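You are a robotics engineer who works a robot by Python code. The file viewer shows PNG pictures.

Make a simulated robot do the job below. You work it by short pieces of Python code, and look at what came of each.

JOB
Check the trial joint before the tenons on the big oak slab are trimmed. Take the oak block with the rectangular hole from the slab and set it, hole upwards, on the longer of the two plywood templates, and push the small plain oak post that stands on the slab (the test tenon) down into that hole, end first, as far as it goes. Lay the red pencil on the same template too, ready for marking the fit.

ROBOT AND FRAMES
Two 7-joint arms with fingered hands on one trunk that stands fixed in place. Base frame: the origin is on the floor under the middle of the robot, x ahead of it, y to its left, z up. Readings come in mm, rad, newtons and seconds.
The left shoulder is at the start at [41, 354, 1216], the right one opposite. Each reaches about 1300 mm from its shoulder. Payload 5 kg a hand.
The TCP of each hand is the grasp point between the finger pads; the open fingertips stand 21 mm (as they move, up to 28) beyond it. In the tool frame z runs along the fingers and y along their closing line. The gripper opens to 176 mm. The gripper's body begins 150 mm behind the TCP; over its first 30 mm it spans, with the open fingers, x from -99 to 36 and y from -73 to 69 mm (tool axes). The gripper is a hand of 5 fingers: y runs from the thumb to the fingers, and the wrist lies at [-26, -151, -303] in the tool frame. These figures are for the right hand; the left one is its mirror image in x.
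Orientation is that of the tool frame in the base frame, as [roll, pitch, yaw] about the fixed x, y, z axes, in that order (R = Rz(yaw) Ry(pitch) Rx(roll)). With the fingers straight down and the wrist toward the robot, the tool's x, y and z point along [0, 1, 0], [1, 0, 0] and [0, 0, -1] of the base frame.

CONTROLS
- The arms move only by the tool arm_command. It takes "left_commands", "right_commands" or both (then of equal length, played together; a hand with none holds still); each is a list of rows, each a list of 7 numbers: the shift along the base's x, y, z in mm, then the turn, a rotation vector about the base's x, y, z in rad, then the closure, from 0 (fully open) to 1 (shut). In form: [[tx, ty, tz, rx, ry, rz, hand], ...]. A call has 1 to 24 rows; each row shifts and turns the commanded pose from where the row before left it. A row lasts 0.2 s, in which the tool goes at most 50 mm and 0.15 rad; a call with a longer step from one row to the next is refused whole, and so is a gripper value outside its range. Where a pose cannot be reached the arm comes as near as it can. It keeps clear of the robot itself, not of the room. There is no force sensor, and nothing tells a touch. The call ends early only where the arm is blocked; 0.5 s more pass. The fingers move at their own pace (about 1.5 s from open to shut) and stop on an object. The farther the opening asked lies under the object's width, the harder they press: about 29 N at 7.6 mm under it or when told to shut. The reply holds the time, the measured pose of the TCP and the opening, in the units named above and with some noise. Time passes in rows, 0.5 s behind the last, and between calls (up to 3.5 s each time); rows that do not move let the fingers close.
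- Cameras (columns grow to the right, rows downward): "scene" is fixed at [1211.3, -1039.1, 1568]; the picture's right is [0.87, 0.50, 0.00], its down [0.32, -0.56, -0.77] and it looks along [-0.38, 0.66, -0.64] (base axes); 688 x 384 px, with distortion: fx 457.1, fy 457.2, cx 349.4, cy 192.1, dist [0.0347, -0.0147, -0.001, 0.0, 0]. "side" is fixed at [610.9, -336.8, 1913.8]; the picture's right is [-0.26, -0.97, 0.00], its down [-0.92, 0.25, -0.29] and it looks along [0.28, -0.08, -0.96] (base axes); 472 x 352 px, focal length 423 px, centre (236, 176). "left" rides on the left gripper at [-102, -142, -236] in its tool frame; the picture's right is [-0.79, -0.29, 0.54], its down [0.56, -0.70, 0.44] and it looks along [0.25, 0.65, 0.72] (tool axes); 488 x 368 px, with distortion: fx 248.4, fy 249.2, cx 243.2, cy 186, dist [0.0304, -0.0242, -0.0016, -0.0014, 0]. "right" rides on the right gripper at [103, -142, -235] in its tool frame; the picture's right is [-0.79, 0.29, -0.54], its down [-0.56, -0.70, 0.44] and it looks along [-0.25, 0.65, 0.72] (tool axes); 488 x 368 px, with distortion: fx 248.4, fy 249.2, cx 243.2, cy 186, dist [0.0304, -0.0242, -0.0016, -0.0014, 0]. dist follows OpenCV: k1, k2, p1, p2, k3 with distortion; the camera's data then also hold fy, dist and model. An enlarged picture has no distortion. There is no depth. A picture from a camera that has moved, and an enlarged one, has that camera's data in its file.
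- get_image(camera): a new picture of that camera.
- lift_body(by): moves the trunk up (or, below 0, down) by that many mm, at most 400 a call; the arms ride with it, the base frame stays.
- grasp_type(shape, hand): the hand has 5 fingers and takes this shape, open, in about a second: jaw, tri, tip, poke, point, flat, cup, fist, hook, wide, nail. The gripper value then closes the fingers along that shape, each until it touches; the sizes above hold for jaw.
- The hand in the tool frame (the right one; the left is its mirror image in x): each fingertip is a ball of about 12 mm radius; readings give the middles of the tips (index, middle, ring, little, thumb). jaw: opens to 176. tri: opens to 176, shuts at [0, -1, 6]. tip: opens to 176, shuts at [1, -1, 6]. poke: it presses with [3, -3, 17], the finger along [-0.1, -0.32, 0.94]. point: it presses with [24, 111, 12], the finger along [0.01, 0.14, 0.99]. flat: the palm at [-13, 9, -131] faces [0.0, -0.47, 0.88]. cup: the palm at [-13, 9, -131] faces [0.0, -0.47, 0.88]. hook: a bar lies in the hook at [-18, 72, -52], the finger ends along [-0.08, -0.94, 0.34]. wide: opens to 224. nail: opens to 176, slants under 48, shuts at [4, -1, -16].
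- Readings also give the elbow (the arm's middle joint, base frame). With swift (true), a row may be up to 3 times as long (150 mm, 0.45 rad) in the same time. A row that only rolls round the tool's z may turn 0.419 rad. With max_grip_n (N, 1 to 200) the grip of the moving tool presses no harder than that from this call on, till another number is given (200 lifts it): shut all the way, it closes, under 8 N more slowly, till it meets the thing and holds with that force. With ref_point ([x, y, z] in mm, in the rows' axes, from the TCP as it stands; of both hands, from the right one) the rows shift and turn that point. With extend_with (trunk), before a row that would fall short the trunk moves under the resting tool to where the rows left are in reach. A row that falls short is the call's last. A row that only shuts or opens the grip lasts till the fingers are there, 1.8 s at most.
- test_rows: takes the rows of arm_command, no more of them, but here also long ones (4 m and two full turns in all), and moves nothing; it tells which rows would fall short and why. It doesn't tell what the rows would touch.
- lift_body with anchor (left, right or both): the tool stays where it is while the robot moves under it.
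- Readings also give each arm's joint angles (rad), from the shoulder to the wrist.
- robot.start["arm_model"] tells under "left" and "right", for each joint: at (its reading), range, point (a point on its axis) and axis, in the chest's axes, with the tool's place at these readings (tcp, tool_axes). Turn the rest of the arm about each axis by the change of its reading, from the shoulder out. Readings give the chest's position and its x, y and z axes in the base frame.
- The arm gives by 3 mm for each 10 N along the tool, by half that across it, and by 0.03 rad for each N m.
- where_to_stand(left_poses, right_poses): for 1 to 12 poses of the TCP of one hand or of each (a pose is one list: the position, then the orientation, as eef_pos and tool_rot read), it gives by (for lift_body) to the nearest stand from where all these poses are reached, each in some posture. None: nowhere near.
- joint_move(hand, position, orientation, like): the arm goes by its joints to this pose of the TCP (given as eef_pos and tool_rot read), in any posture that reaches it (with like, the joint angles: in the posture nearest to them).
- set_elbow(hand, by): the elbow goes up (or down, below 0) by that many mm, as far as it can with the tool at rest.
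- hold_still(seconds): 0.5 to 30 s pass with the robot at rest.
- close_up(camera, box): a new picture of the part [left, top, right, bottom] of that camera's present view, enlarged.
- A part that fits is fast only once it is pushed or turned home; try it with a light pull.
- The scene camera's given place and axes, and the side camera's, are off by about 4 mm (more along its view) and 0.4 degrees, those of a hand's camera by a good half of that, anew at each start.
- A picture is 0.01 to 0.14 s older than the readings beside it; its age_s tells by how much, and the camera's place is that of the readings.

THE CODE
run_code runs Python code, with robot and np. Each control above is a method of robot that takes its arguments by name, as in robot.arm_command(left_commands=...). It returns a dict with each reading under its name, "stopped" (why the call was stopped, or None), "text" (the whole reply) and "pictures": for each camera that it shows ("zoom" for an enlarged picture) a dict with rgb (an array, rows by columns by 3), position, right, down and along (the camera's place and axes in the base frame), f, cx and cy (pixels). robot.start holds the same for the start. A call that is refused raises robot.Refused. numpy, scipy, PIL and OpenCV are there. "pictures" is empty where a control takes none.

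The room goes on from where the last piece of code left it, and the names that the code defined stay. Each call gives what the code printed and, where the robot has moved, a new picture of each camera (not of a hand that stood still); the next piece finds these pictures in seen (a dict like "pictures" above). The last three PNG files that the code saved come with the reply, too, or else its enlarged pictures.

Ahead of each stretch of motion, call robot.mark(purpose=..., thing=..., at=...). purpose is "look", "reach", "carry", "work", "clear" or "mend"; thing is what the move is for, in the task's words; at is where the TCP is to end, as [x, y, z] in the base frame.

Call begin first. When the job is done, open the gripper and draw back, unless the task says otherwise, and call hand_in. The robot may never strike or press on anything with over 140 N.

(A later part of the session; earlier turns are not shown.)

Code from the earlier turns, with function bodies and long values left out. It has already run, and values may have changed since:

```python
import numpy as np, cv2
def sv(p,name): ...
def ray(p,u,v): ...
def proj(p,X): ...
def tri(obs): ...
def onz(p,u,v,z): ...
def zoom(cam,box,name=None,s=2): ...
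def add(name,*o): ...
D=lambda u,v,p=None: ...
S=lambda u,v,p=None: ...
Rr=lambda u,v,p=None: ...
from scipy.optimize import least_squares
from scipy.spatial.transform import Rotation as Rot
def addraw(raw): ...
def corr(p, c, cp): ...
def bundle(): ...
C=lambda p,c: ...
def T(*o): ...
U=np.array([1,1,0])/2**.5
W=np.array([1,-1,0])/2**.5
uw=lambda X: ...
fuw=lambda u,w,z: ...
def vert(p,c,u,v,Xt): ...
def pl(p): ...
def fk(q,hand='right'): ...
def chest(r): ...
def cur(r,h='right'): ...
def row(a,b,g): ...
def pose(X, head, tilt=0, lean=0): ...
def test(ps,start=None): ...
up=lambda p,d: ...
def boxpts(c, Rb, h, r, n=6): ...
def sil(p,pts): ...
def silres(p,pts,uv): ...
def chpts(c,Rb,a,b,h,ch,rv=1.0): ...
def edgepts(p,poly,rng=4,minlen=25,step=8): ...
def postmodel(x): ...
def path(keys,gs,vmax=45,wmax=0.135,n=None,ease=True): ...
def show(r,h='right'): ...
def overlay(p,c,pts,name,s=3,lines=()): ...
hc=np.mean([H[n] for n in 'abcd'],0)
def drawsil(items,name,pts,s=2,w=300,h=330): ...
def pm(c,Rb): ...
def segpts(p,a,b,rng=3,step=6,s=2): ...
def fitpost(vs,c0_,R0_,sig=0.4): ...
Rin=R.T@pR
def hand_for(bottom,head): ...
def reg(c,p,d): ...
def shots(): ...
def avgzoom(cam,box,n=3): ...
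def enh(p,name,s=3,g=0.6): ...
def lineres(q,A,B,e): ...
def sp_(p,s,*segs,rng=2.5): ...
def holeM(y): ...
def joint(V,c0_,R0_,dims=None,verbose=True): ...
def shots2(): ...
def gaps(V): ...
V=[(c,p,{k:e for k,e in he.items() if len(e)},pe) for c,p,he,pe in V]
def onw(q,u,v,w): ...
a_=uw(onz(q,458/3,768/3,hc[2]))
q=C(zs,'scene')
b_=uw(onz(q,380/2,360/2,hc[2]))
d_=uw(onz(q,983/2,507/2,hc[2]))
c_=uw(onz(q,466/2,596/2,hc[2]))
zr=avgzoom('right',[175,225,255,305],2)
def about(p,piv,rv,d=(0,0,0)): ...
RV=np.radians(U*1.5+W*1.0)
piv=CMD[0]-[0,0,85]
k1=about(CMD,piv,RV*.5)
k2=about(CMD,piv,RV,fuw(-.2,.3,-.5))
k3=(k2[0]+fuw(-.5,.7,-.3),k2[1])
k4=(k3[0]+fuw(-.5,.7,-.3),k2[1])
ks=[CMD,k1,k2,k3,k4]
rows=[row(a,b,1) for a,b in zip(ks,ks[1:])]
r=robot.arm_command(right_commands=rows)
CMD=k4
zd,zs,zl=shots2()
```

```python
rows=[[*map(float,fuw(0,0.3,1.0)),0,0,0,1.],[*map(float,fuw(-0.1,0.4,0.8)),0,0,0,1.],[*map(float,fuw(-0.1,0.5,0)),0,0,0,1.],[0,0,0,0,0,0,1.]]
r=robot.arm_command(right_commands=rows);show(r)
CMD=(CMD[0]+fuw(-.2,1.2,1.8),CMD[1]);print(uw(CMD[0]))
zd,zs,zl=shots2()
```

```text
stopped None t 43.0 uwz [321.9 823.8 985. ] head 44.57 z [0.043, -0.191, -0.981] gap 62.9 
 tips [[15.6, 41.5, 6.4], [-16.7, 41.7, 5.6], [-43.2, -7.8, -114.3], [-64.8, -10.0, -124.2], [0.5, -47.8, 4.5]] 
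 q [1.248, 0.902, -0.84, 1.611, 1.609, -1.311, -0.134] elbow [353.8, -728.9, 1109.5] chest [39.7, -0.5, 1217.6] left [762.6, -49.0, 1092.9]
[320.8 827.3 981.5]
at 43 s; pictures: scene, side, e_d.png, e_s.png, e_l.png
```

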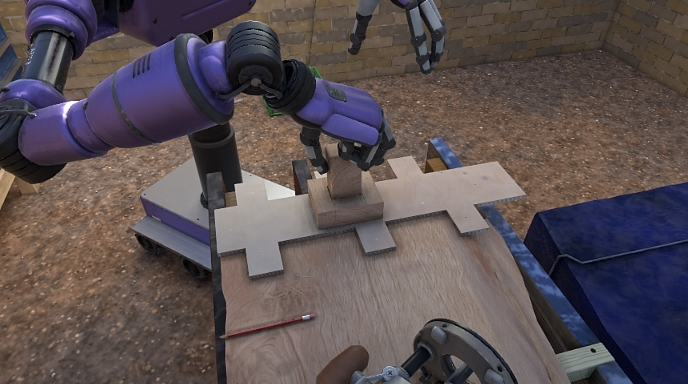

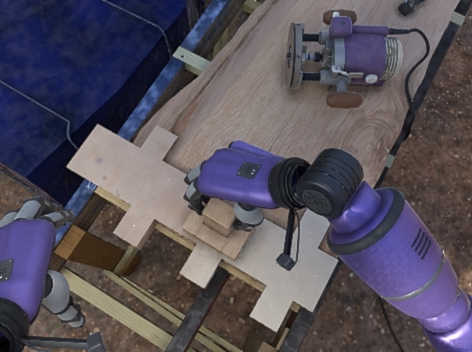

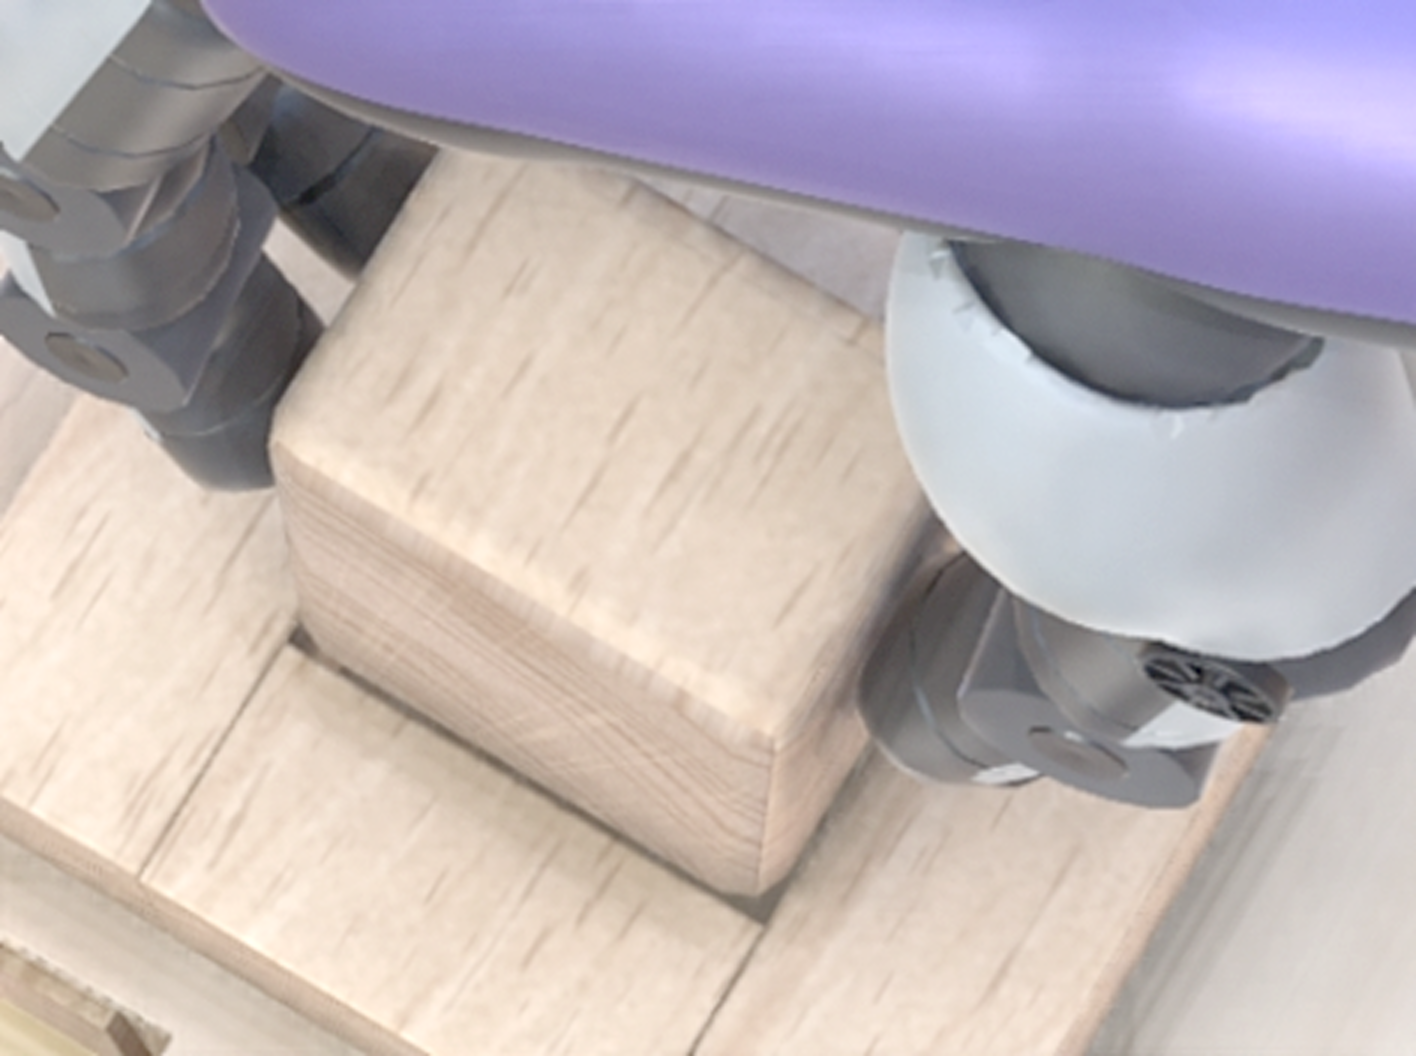

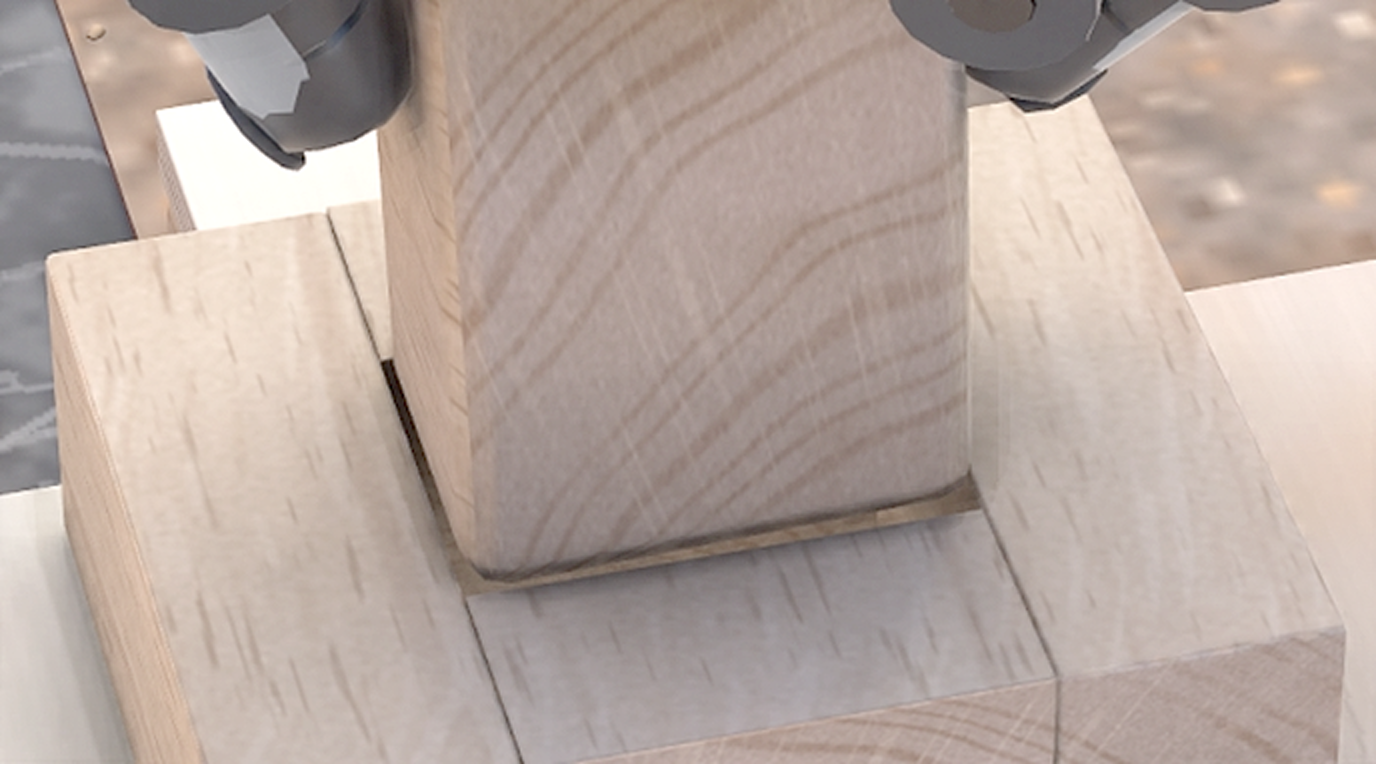

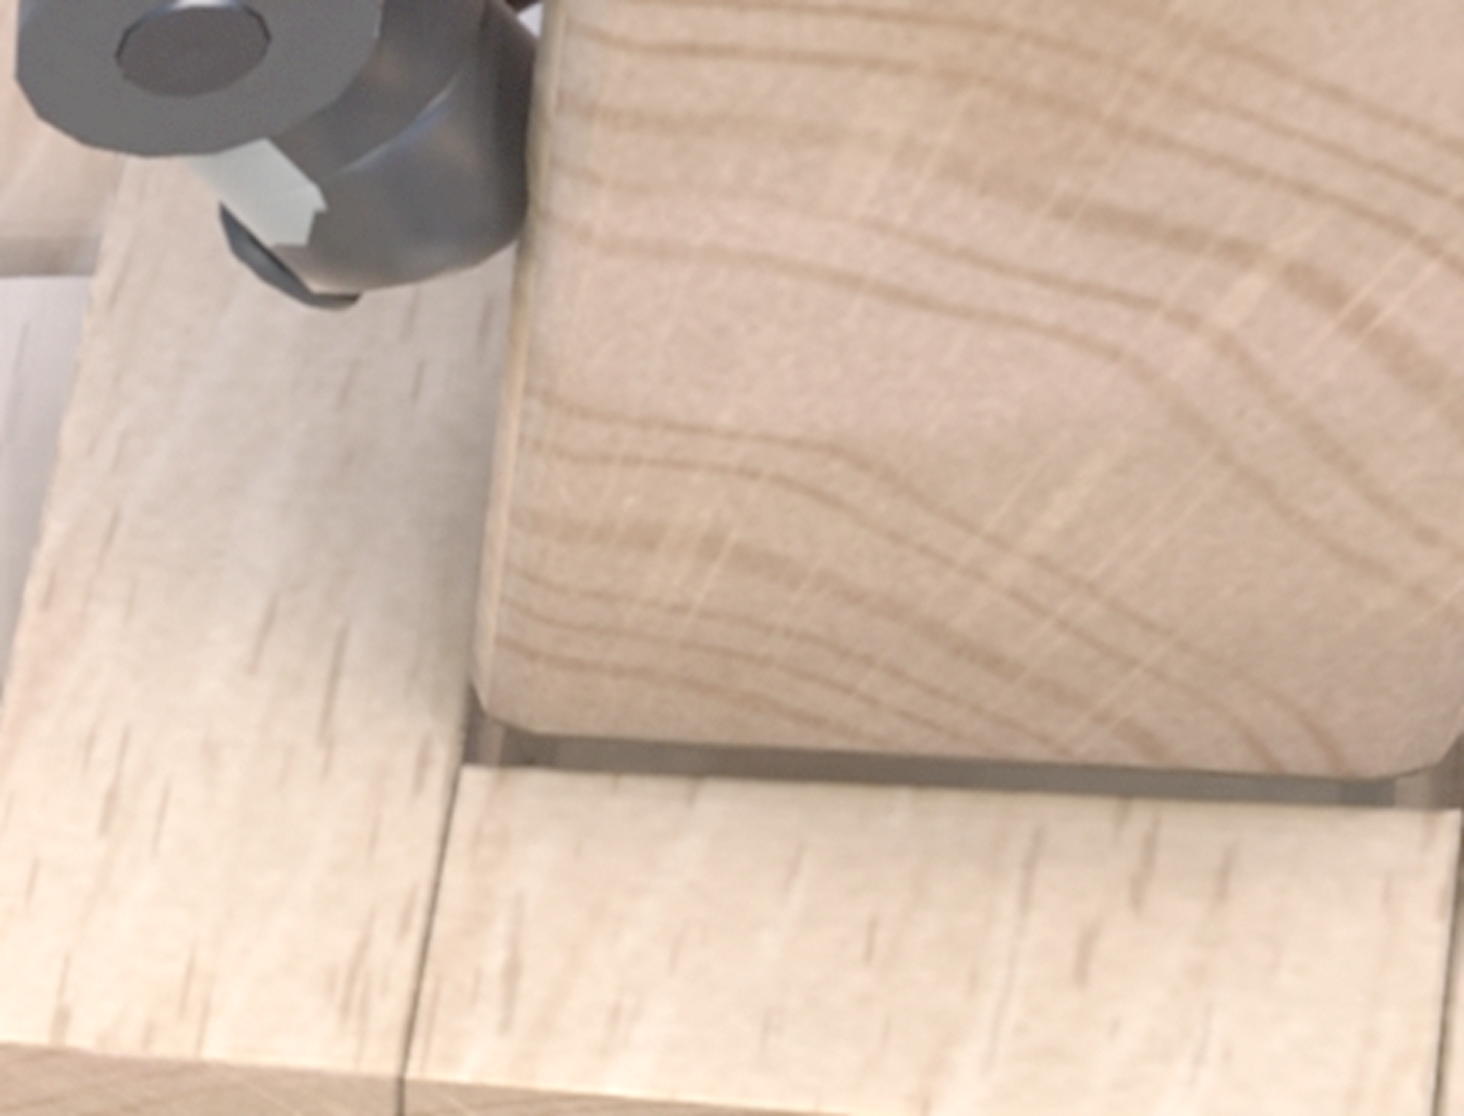

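```python
S7=(zd,zs,zl)
ds=[fuw(-1.0,-0.3,0.8),fuw(-0.9,-0.2,0.4),fuw(0,0,-1.5),fuw(0.3,-0.3,-3),fuw(0.5,-0.5,-3.5)]
r=robot.arm_command(right_commands=[[*map(float,d),0,0,0,1.] for d in ds]);show(r)
CMD=(CMD[0]+sum(ds),CMD[1]);print(uw(CMD[0]))
zd,zs,zl=shots2()
```

```text
stopped None t 44.4 uwz [320.8 826.4 974.5] head 44.35 z [0.038, -0.191, -0.981] gap 63.1 
 tips [[15.6, 41.5, 6.4], [-16.7, 41.7, 5.6], [-43.2, -7.8, -114.3], [-64.8, -10.0, -124.2], [0.5, -47.8, 4.5]] 
 q [1.239, 0.902, -0.843, 1.613, 1.602, -1.309, -0.134] elbow [355.0, -728.2, 1105.3] chest [38.3, 0.3, 1216.7] left [763.1, -49.3, 1092.7]
[319.7 826.  974.7]
at 44 s; pictures: scene, right, side, e_d.png, e_s.png, e_l.png
```

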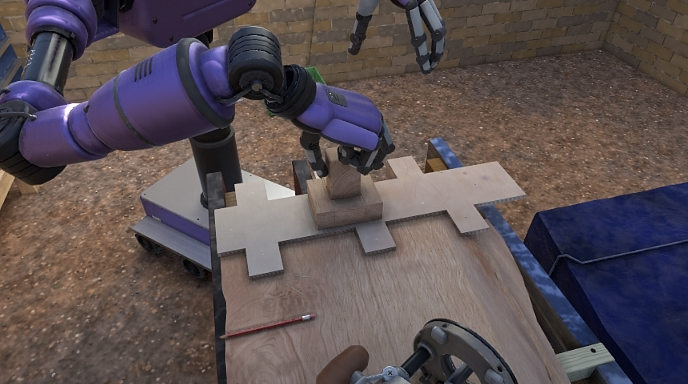

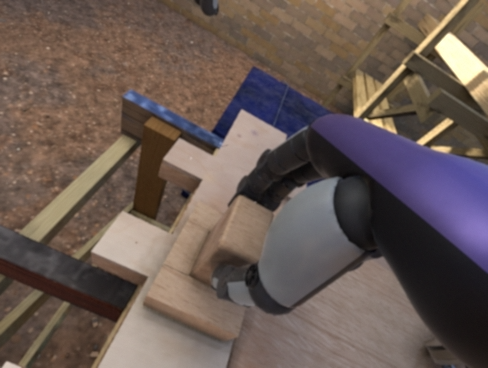

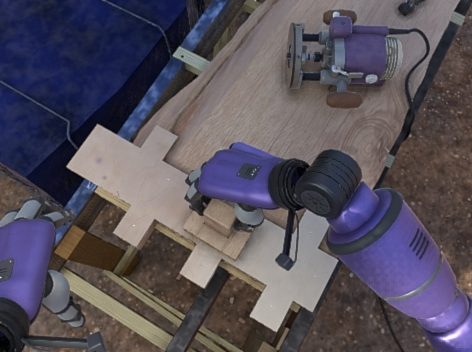

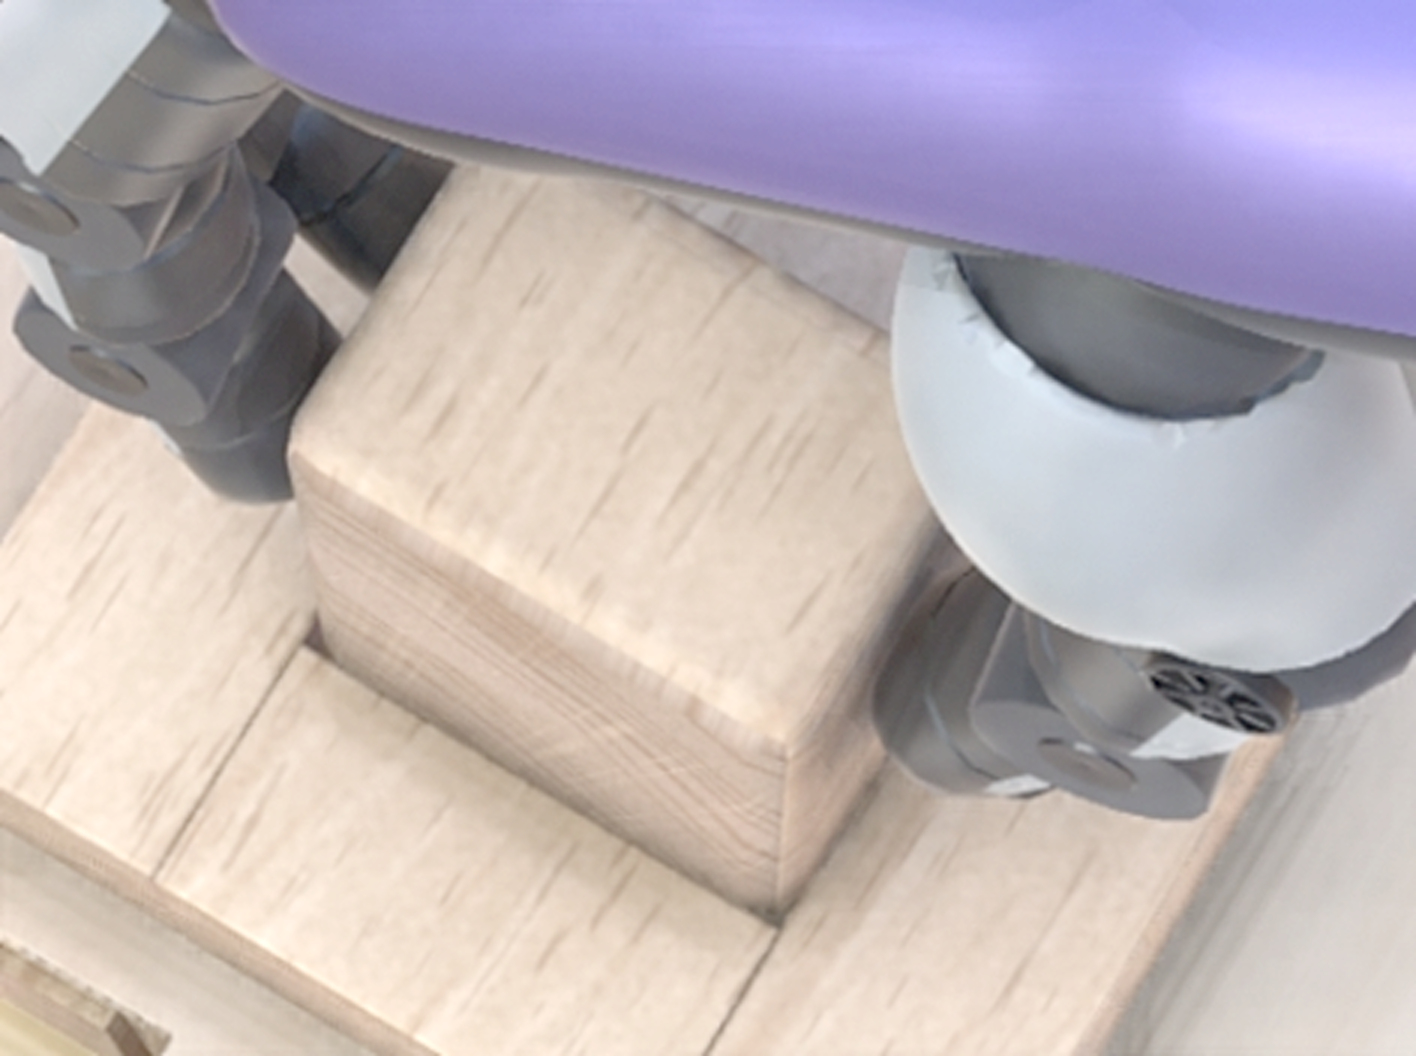

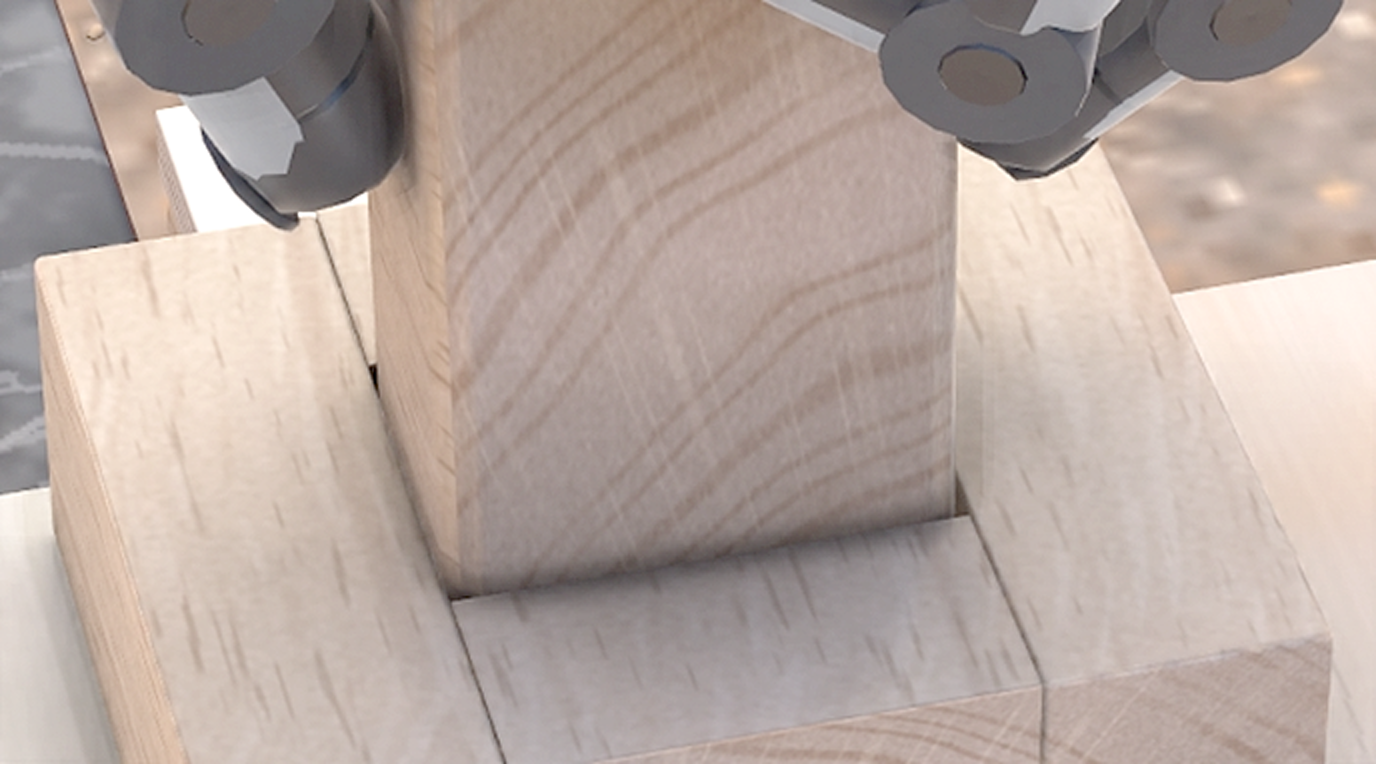

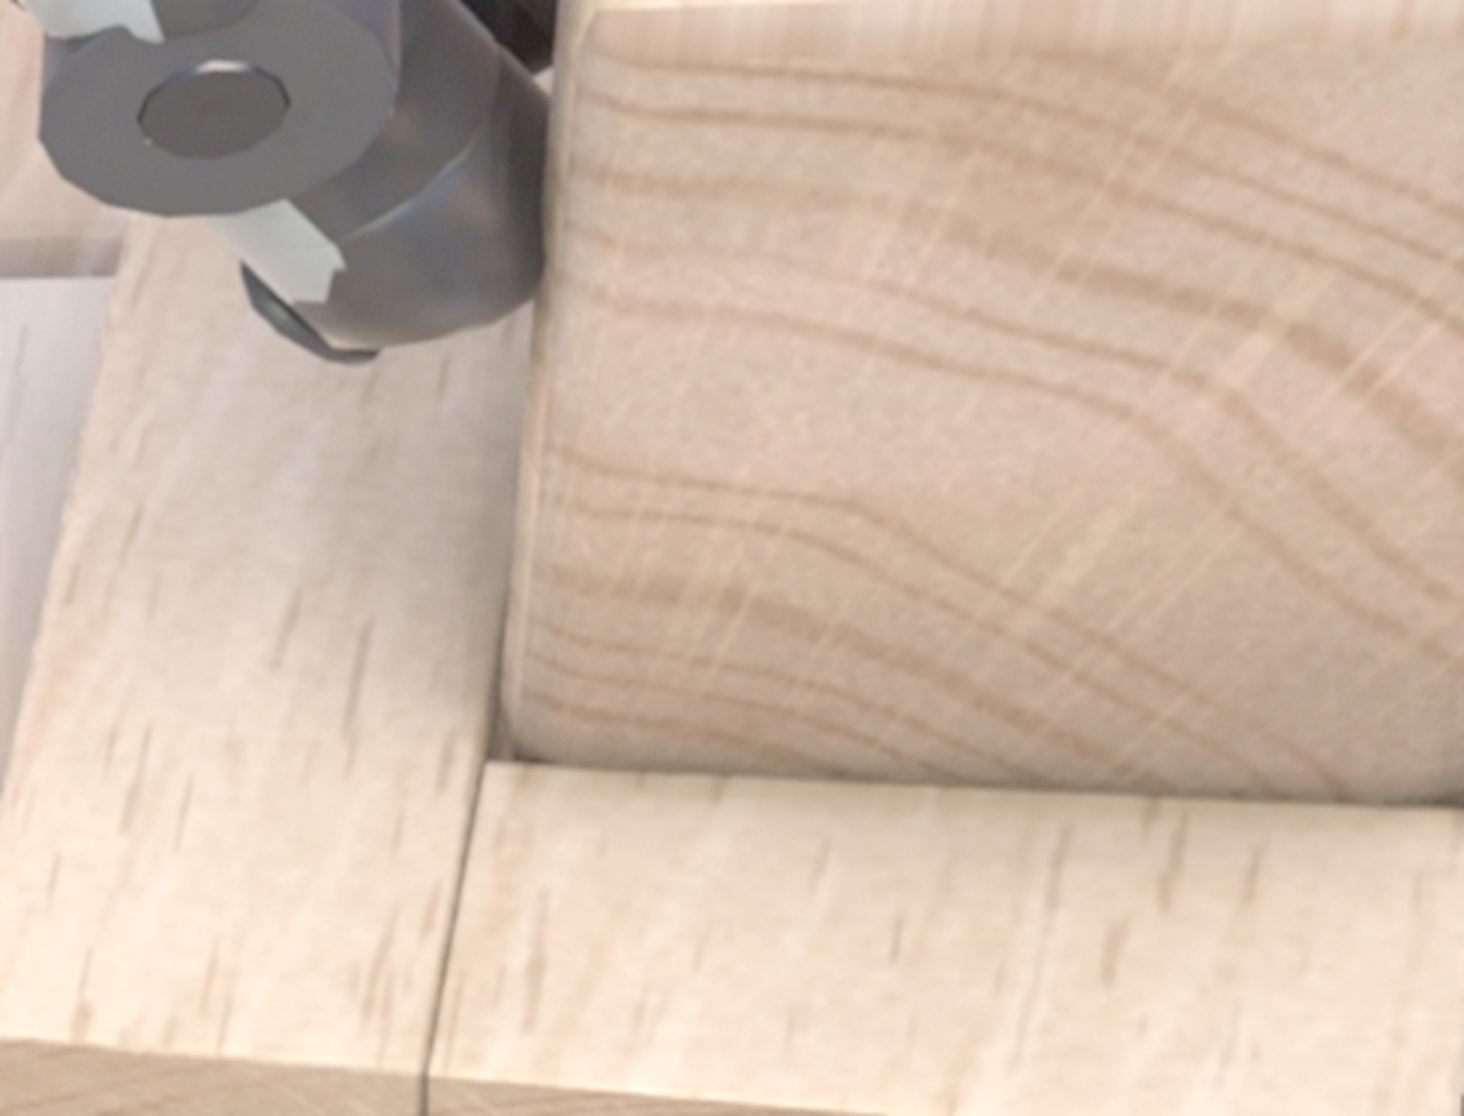

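```python
zs2=zoom('scene',[295,135,405,235],'i_s',2)
rP=r
def fit2(views,c0_,R0_,d=(49.2,69,4.7)):
    qs=[C(p,c) for c,p,_ in views];k=[q['f']/np.linalg.norm(q['position']-c0_) for q in qs]
    def f(y):
        pts=boxpts(c0_+y[:3],Rot.from_rotvec(y[3:6]*.01).as_matrix()@R0_,[d[0]/2,d[1]/2,60],d[2],5)
        return np.concatenate([silres(q,pts,e-y[6+2*i:8+2*i]*k[i])/k[i]/.2 for i,(q,(_,_,e)) in enumerate(zip(qs,views))]+[y[6:]/.3,y[:3]/2])
    s=least_squares(f,np.zeros(6+2*len(views)),loss='soft_l1');y=s.x
    c=c0_+y[:3];R=Rot.from_rotvec(y[3:6]*.01).as_matrix()@R0_
    print('foot',uw(c-R[:,2]*60),'tilt',np.degrees(uw(R[:,2])[:2]).round(2).tolist(),'head',(np.degrees(np.arctan2(R[1,1],R[0,1]))+180).round(2),y[6:],np.median(abs(s.fun)).round(2));return c,R
vw=[('side',zd,sp_(zd,3,((305,400),(335,355)),((380,278),(440,180)),((298,500),(316,610)),((680,218),(870,325)))),
('scene',zs,sp_(zs,2,((369,200),(377,355)),((954,490),(958,160)))),
('left',zl,sp_(zl,3,((556,20),(546,260)),((510,600),(502,690))))]
pc,pR=fit2(vw,fuw(318.5,824,950.5),Rot.from_euler('z',134.5,degrees=True).as_matrix())
X,R=cur(r);print('hand-predicted tilt',np.degrees(uw((R@Rin)[:,2])[:2]))
for nm,(a,b) in {'b':((780,926),(368,364)),'a':((302,644),None),'c':(None,(451,600)),'d':(None,(971,514))}.items():
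    if a: print(nm,uw(onz(C(zd,'side'),a[0]/3,a[1]/3,900.5)))
    if b: print(nm,uw(onz(C(zs,'scene'),b[0]/2,b[1]/2,900.5)))
```

```text
foot [319.3 822.5 888.4] tilt [-0.96, 0.88] head 44.62 [-0.1 -0.1 -0.5  0.  -0.2 -0. ] 0.72
hand-predicted tilt [-1.1  0.7]
b [284.5 797.  900.5]
b [284.2 796.4 900.5]
a [354.6 797.3 900.5]
c [283.7 846.5 900.5]
d [354.2 847.5 900.5]
at 44 s; pictures: i_s.png
```

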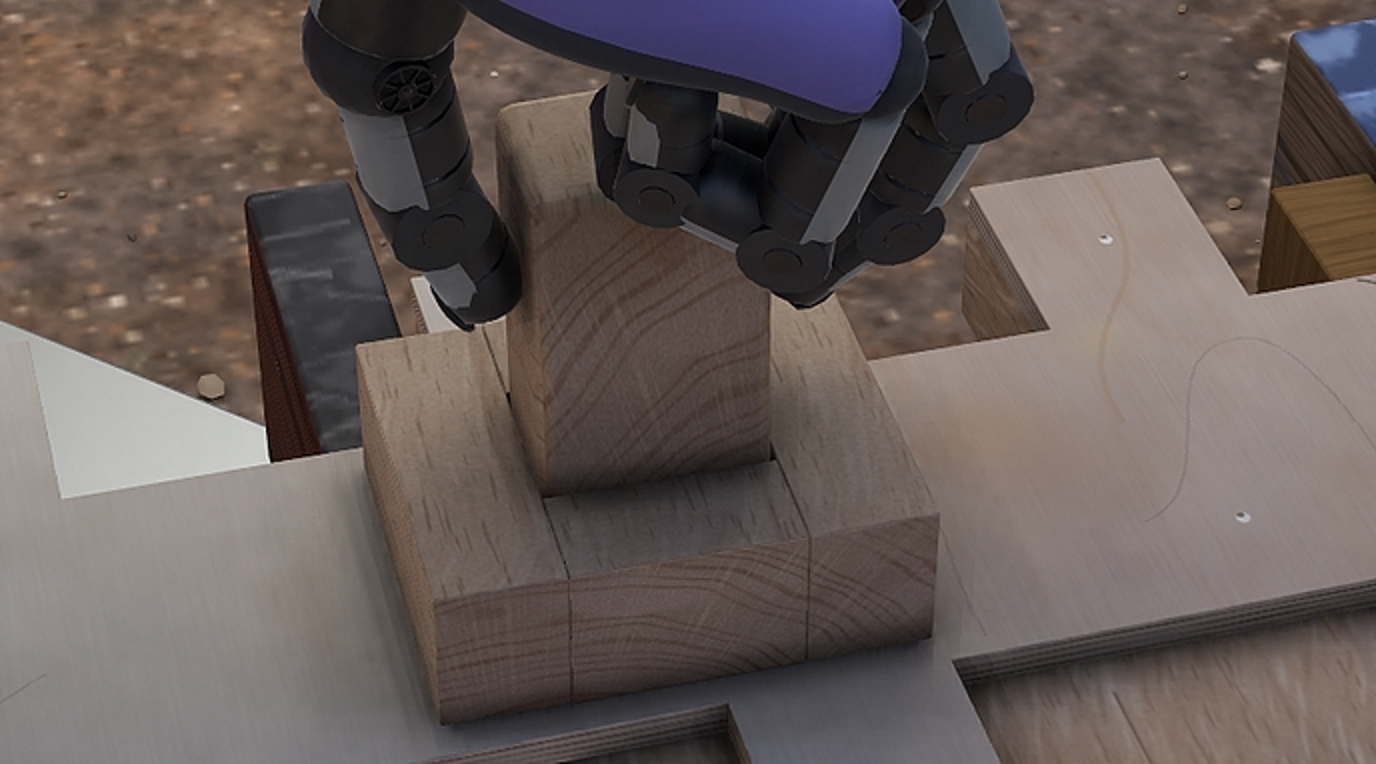

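```python
RV=np.radians(-U*1.0-W*1.0);piv=CMD[0]-[0,0,76]
k1=about(CMD,piv,RV*.5,(0,0,-2));k2=about(CMD,piv,RV,(0,0,-6));k3=up(k2,-6);k4=up(k2,-12)
robot.mark(purpose='work',thing='push the oak post (test tenon) down into the hole',at=[*map(float,k2[0][:2]),935.])
ks=[CMD,k1,k2,k3,k4]
r=robot.arm_command(right_commands=[row(a,b,1) for a,b in zip(ks,ks[1:])]);show(r);CMD=k4;print(uw(CMD[0]))
if r['right_eef_pos'][2]-CMD[0][2]<4:
    ds=[-7,-7,-6,-4,-3]
    r=robot.arm_command(right_commands=[[0,0,d,0,0,0,1.] for d in ds]);show(r);CMD=up(CMD,sum(ds));print(uw(CMD[0]))
zs2=zoom('scene',[295,135,405,235],'i_s',2);zd2=zoom('side',[180,185,260,255],'i_d',2)
```

```text
stopped None t 45.4 uwz [322.2 824.1 957.4] head 44.53 z [0.018, -0.177, -0.984] gap 63.1 
 tips [[15.6, 41.5, 6.4], [-16.7, 41.7, 5.6], [-43.2, -7.8, -114.3], [-64.8, -10.0, -124.2], [0.5, -47.8, 4.5]] 
 q [1.229, 0.895, -0.857, 1.616, 1.576, -1.304, -0.133] elbow [355.6, -725.3, 1102.1] chest [38.2, 0.3, 1216.7] left [763.0, -49.3, 1092.7]
[321.1 824.7 956.7]
stopped None t 46.6 uwz [321.  823.1 935.3] head 44.47 z [0.019, -0.173, -0.985] gap 62.7 
 tips [[15.6, 41.5, 6.4], [-16.7, 41.7, 5.6], [-43.2, -7.8, -114.3], [-64.8, -10.0, -124.2], [0.7, -46.8, 5.9]] 
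 q [1.196, 0.901, -0.859, 1.621, 1.562, -1.274, -0.143] elbow [350.0, -727.1, 1092.4] chest [37.9, 0.7, 1217.2] left [762.5, -48.9, 1093.3]
[321.1 824.7 929.7]
at 47 s; pictures: scene, right, side, i_s.png, i_d.png
```

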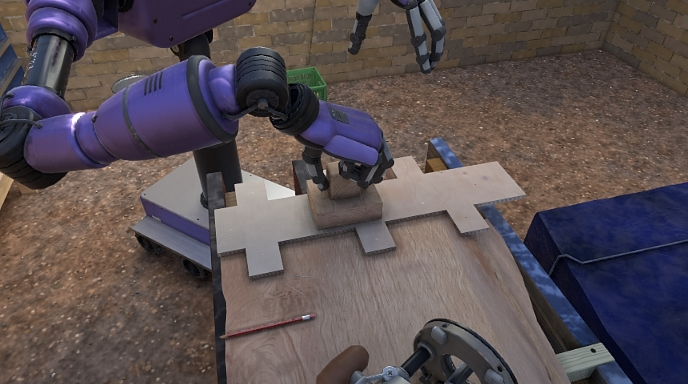

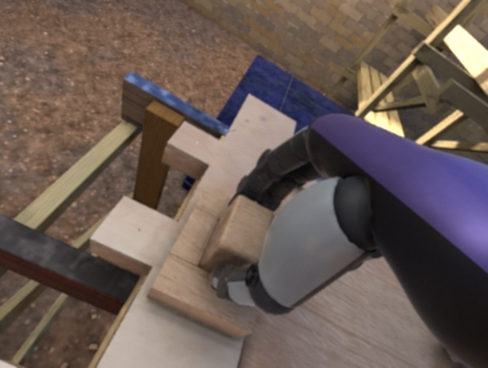

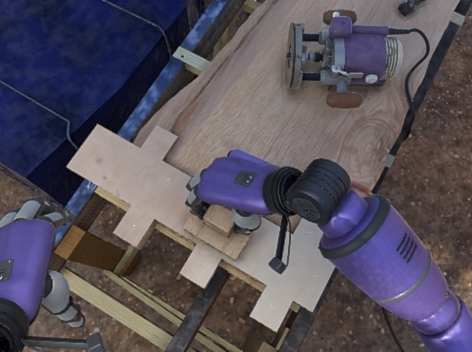

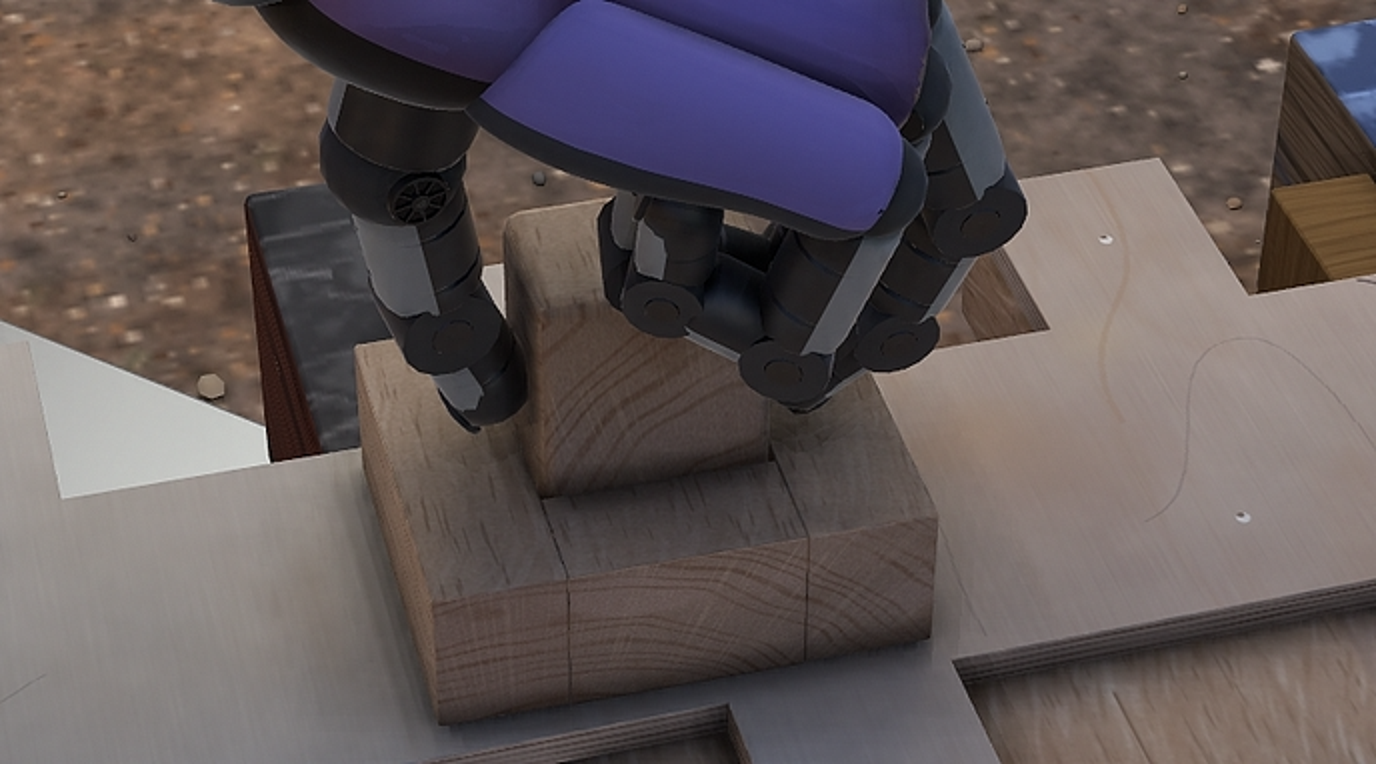

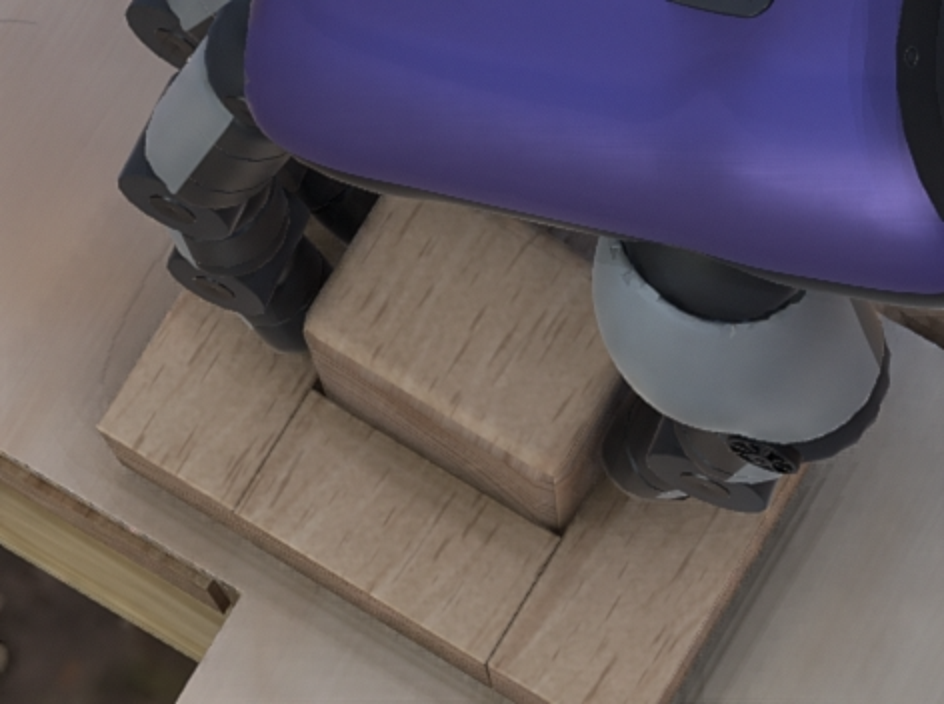

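```python
pen=fuw(107,1091.2,842.3)
X1=up(CMD,5)
Hp=pose(pen*[1,1,0]+[0,0,915],-45)
keys=[X1,(X1[0]+fuw(0,12,40),X1[1]),pose(fuw(305,885,1012),38,0,8),pose(fuw(190,1010,985),-10,0,3),Hp]
rows,ps=path(keys,[.35]*5,vmax=45,wmax=.14);print(len(rows))
for p in ps: print(uw(p[0]),'thumb',uw(p[0]+p[1]@[0,-68,19]),'idx',uw(p[0]+p[1]@[15,72,19]),'ring',uw(p[0]+p[1]@[-45,30,-55]))
a=Hp;ex=[]
for b in [pose(fuw(107,1091,842),-45),pose(fuw(107,1080,890),-45),pose(fuw(135,822,885),-45),pose(fuw(135,822,854),-45),pose(fuw(135,822,960),-45)]:
    ex.append(row(a,b,.35));a=b
print(robot.test_rows(right_commands=[[0,0,5,0,0,0,1]]+rows+ex)['text'])
```

```text
16
[321.1 824.7 934.7] thumb [253.5 820.6 914.8] idx [393.6 807.6 919.9] ring [349.6 878.8 981.7]
[321.8 827.4 950.4] thumb [254.2 823.3 930.5] idx [394.3 810.3 935.6] ring [350.3 881.5 997.5]
[320.7 839.7 979.4] thumb [253.1 835.5 959.5] idx [393.2 822.7 964.5] ring [ 349.1  893.8 1026.4]
[ 311.6  873.4 1008. ] thumb [244.1 864.8 988.9] idx [384.9 861.9 991.8] ring [ 336.8  928.3 1055.9]
[ 294.5  897.4 1011.7] thumb [227.9 883.  993.2] idx [368.4 892.9 994.5] ring [ 315.2  953.6 1060.3]
[ 277.1  917.5 1010. ] thumb [212.3 896.2 991.7] idx [350.9 921.2 992.2] ring [ 292.   975.  1059.2]
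[ 259.9  936.7 1007. ] thumb [198.1 907.8 988.8] idx [332.5 949.8 988.8] ring [ 268.   995.1 1056.8]
[ 242.9  955.3 1002.8] thumb [185.4 918.7 984.6] idx [313.  978.1 984.5] ring [ 243.4 1013.6 1053.3]
[225.9 973.3 997.7] thumb [173.8 929.3 979.3] idx [ 292.1 1005.7  979.4] ring [ 218.7 1030.6 1048.8]
[208.8 991.  991.9] thumb [163.2 940.5 973.2] idx [ 269.9 1032.3  973.6] ring [ 194.2 1046.2 1043.7]
[ 191.6 1008.4  985.6] thumb [152.8 952.5 966.7] idx [ 246.6 1057.5  967.4] ring [ 170.2 1060.7 1038.1]
[ 174.3 1025.7  977.3] thumb [142.6 965.6 958.1] idx [ 222.6 1081.4  959.1] ring [ 147.  1074.5 1030.4]
[ 157.2 1042.7  965.1] thumb [133.1 979.2 945.9] idx [ 197.9 1104.1  946.8] ring [ 124.6 1087.4 1018.8]
[ 140.2 1059.4  950. ] thumb [124.  993.4 930.8] idx [ 172.7 1125.5  931.4] ring [ 102.8 1099.6 1004.1]
[ 123.3 1075.8  932.7] thumb [ 115.3 1008.3  913.7] idx [ 147.  1145.5  913.9] ring [  81.6 1111.   987.3]
[ 111.7 1086.7  920.2] thumb [ 109.4 1018.8  901.2] idx [ 129.3 1158.2  901.3] ring [  67.7 1118.3  975.1]
[ 107.  1091.2  915. ] thumb [ 107.  1023.2  896. ] idx [ 122.  1163.2  896. ] ring [  62.  1121.2  970. ]
every row is in reach
right fingertips at the last pose, as now bent (base frame): [[717.0, -504.0, 953.0], [695.0, -526.0, 954.0], [641.0, -510.0, 1074.0], [624.0, -524.0, 1084.0], [643.0, -452.0, 955.0]]
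at 47 s; pictures: scene, side
```

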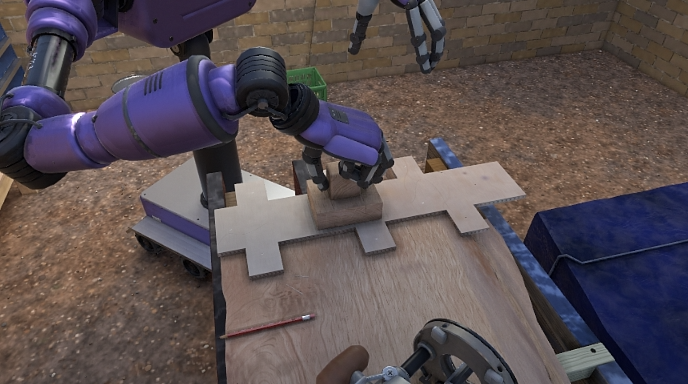

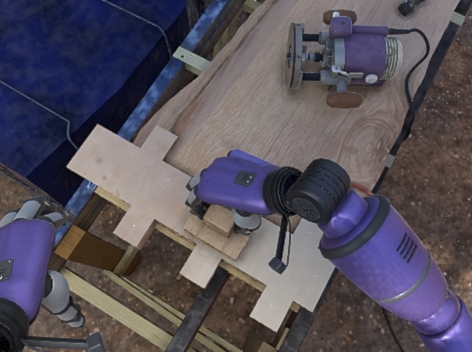

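```python
robot.mark(purpose='clear',thing='small plain oak post (test tenon)',at=keys[2][0].tolist())
r=robot.arm_command(right_commands=[[0,0,4,0,0,0,1.],[0,0,0,0,0,0,.35]]);show(r)
if r['right_finger_gap']>100:
    robot.mark(purpose='reach',thing='red pencil',at=[*map(float,pen[:2]),840.])
    rows[0][2]+=1
    r=robot.arm_command(right_commands=rows);show(r);CMD=ps[-1]
    r=robot.grasp_type(shape='nail',hand='right');show(r)
    e_s=zoom('scene',[295,145,405,245],'i_s',2);e_d=zoom('side',[165,170,265,260],'i_d',2)
```

```text
stopped None t 48.5 uwz [322.  824.5 933.6] head 44.47 z [0.019, -0.175, -0.984] gap 113.9 
 tips [[15.9, 68.6, 6.5], [-15.3, 69.8, 6.8], [-44.1, -11.9, -97.2], [-64.0, -14.0, -109.0], [-0.3, -70.2, 5.1]] 
 q [1.194, 0.899, -0.859, 1.623, 1.56, -1.276, -0.141] elbow [349.8, -727.4, 1088.8] chest [38.4, 0.4, 1217.0] left [762.9, -49.2, 1092.8]
stopped None t 52.9 uwz [ 107.2 1089.4  915.5] head -44.56 z [-0.003, -0.003, -1.0] gap 113.6 
 tips [[15.9, 68.6, 6.5], [-15.3, 69.8, 6.8], [-44.1, -11.9, -97.2], [-64.2, -14.0, -107.7], [-0.3, -70.2, 5.1]] 
 q [1.243, 1.086, -0.981, 1.637, 0.777, -1.56, 1.187] elbow [290.7, -781.6, 1128.3] chest [38.7, -1.0, 1215.4] left [763.0, -49.4, 1092.8]
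stopped None t 53.8 uwz [ 107.3 1088.9  915.6] head -44.68 z [-0.001, -0.001, -1.0] gap 160.9 
 tips [[1.0, 98.7, 5.1], [-16.1, -7.2, -74.8], [-44.1, -11.9, -97.2], [-64.2, -14.0, -107.7], [-0.2, -100.8, 4.0]] 
 q [1.241, 1.086, -0.981, 1.639, 0.777, -1.562, 1.189] elbow [290.7, -781.6, 1128.3] chest [38.6, -0.9, 1215.4] left [762.9, -49.2, 1092.8]
at 54 s; pictures: scene, right, side, i_s.png, i_d.png
```

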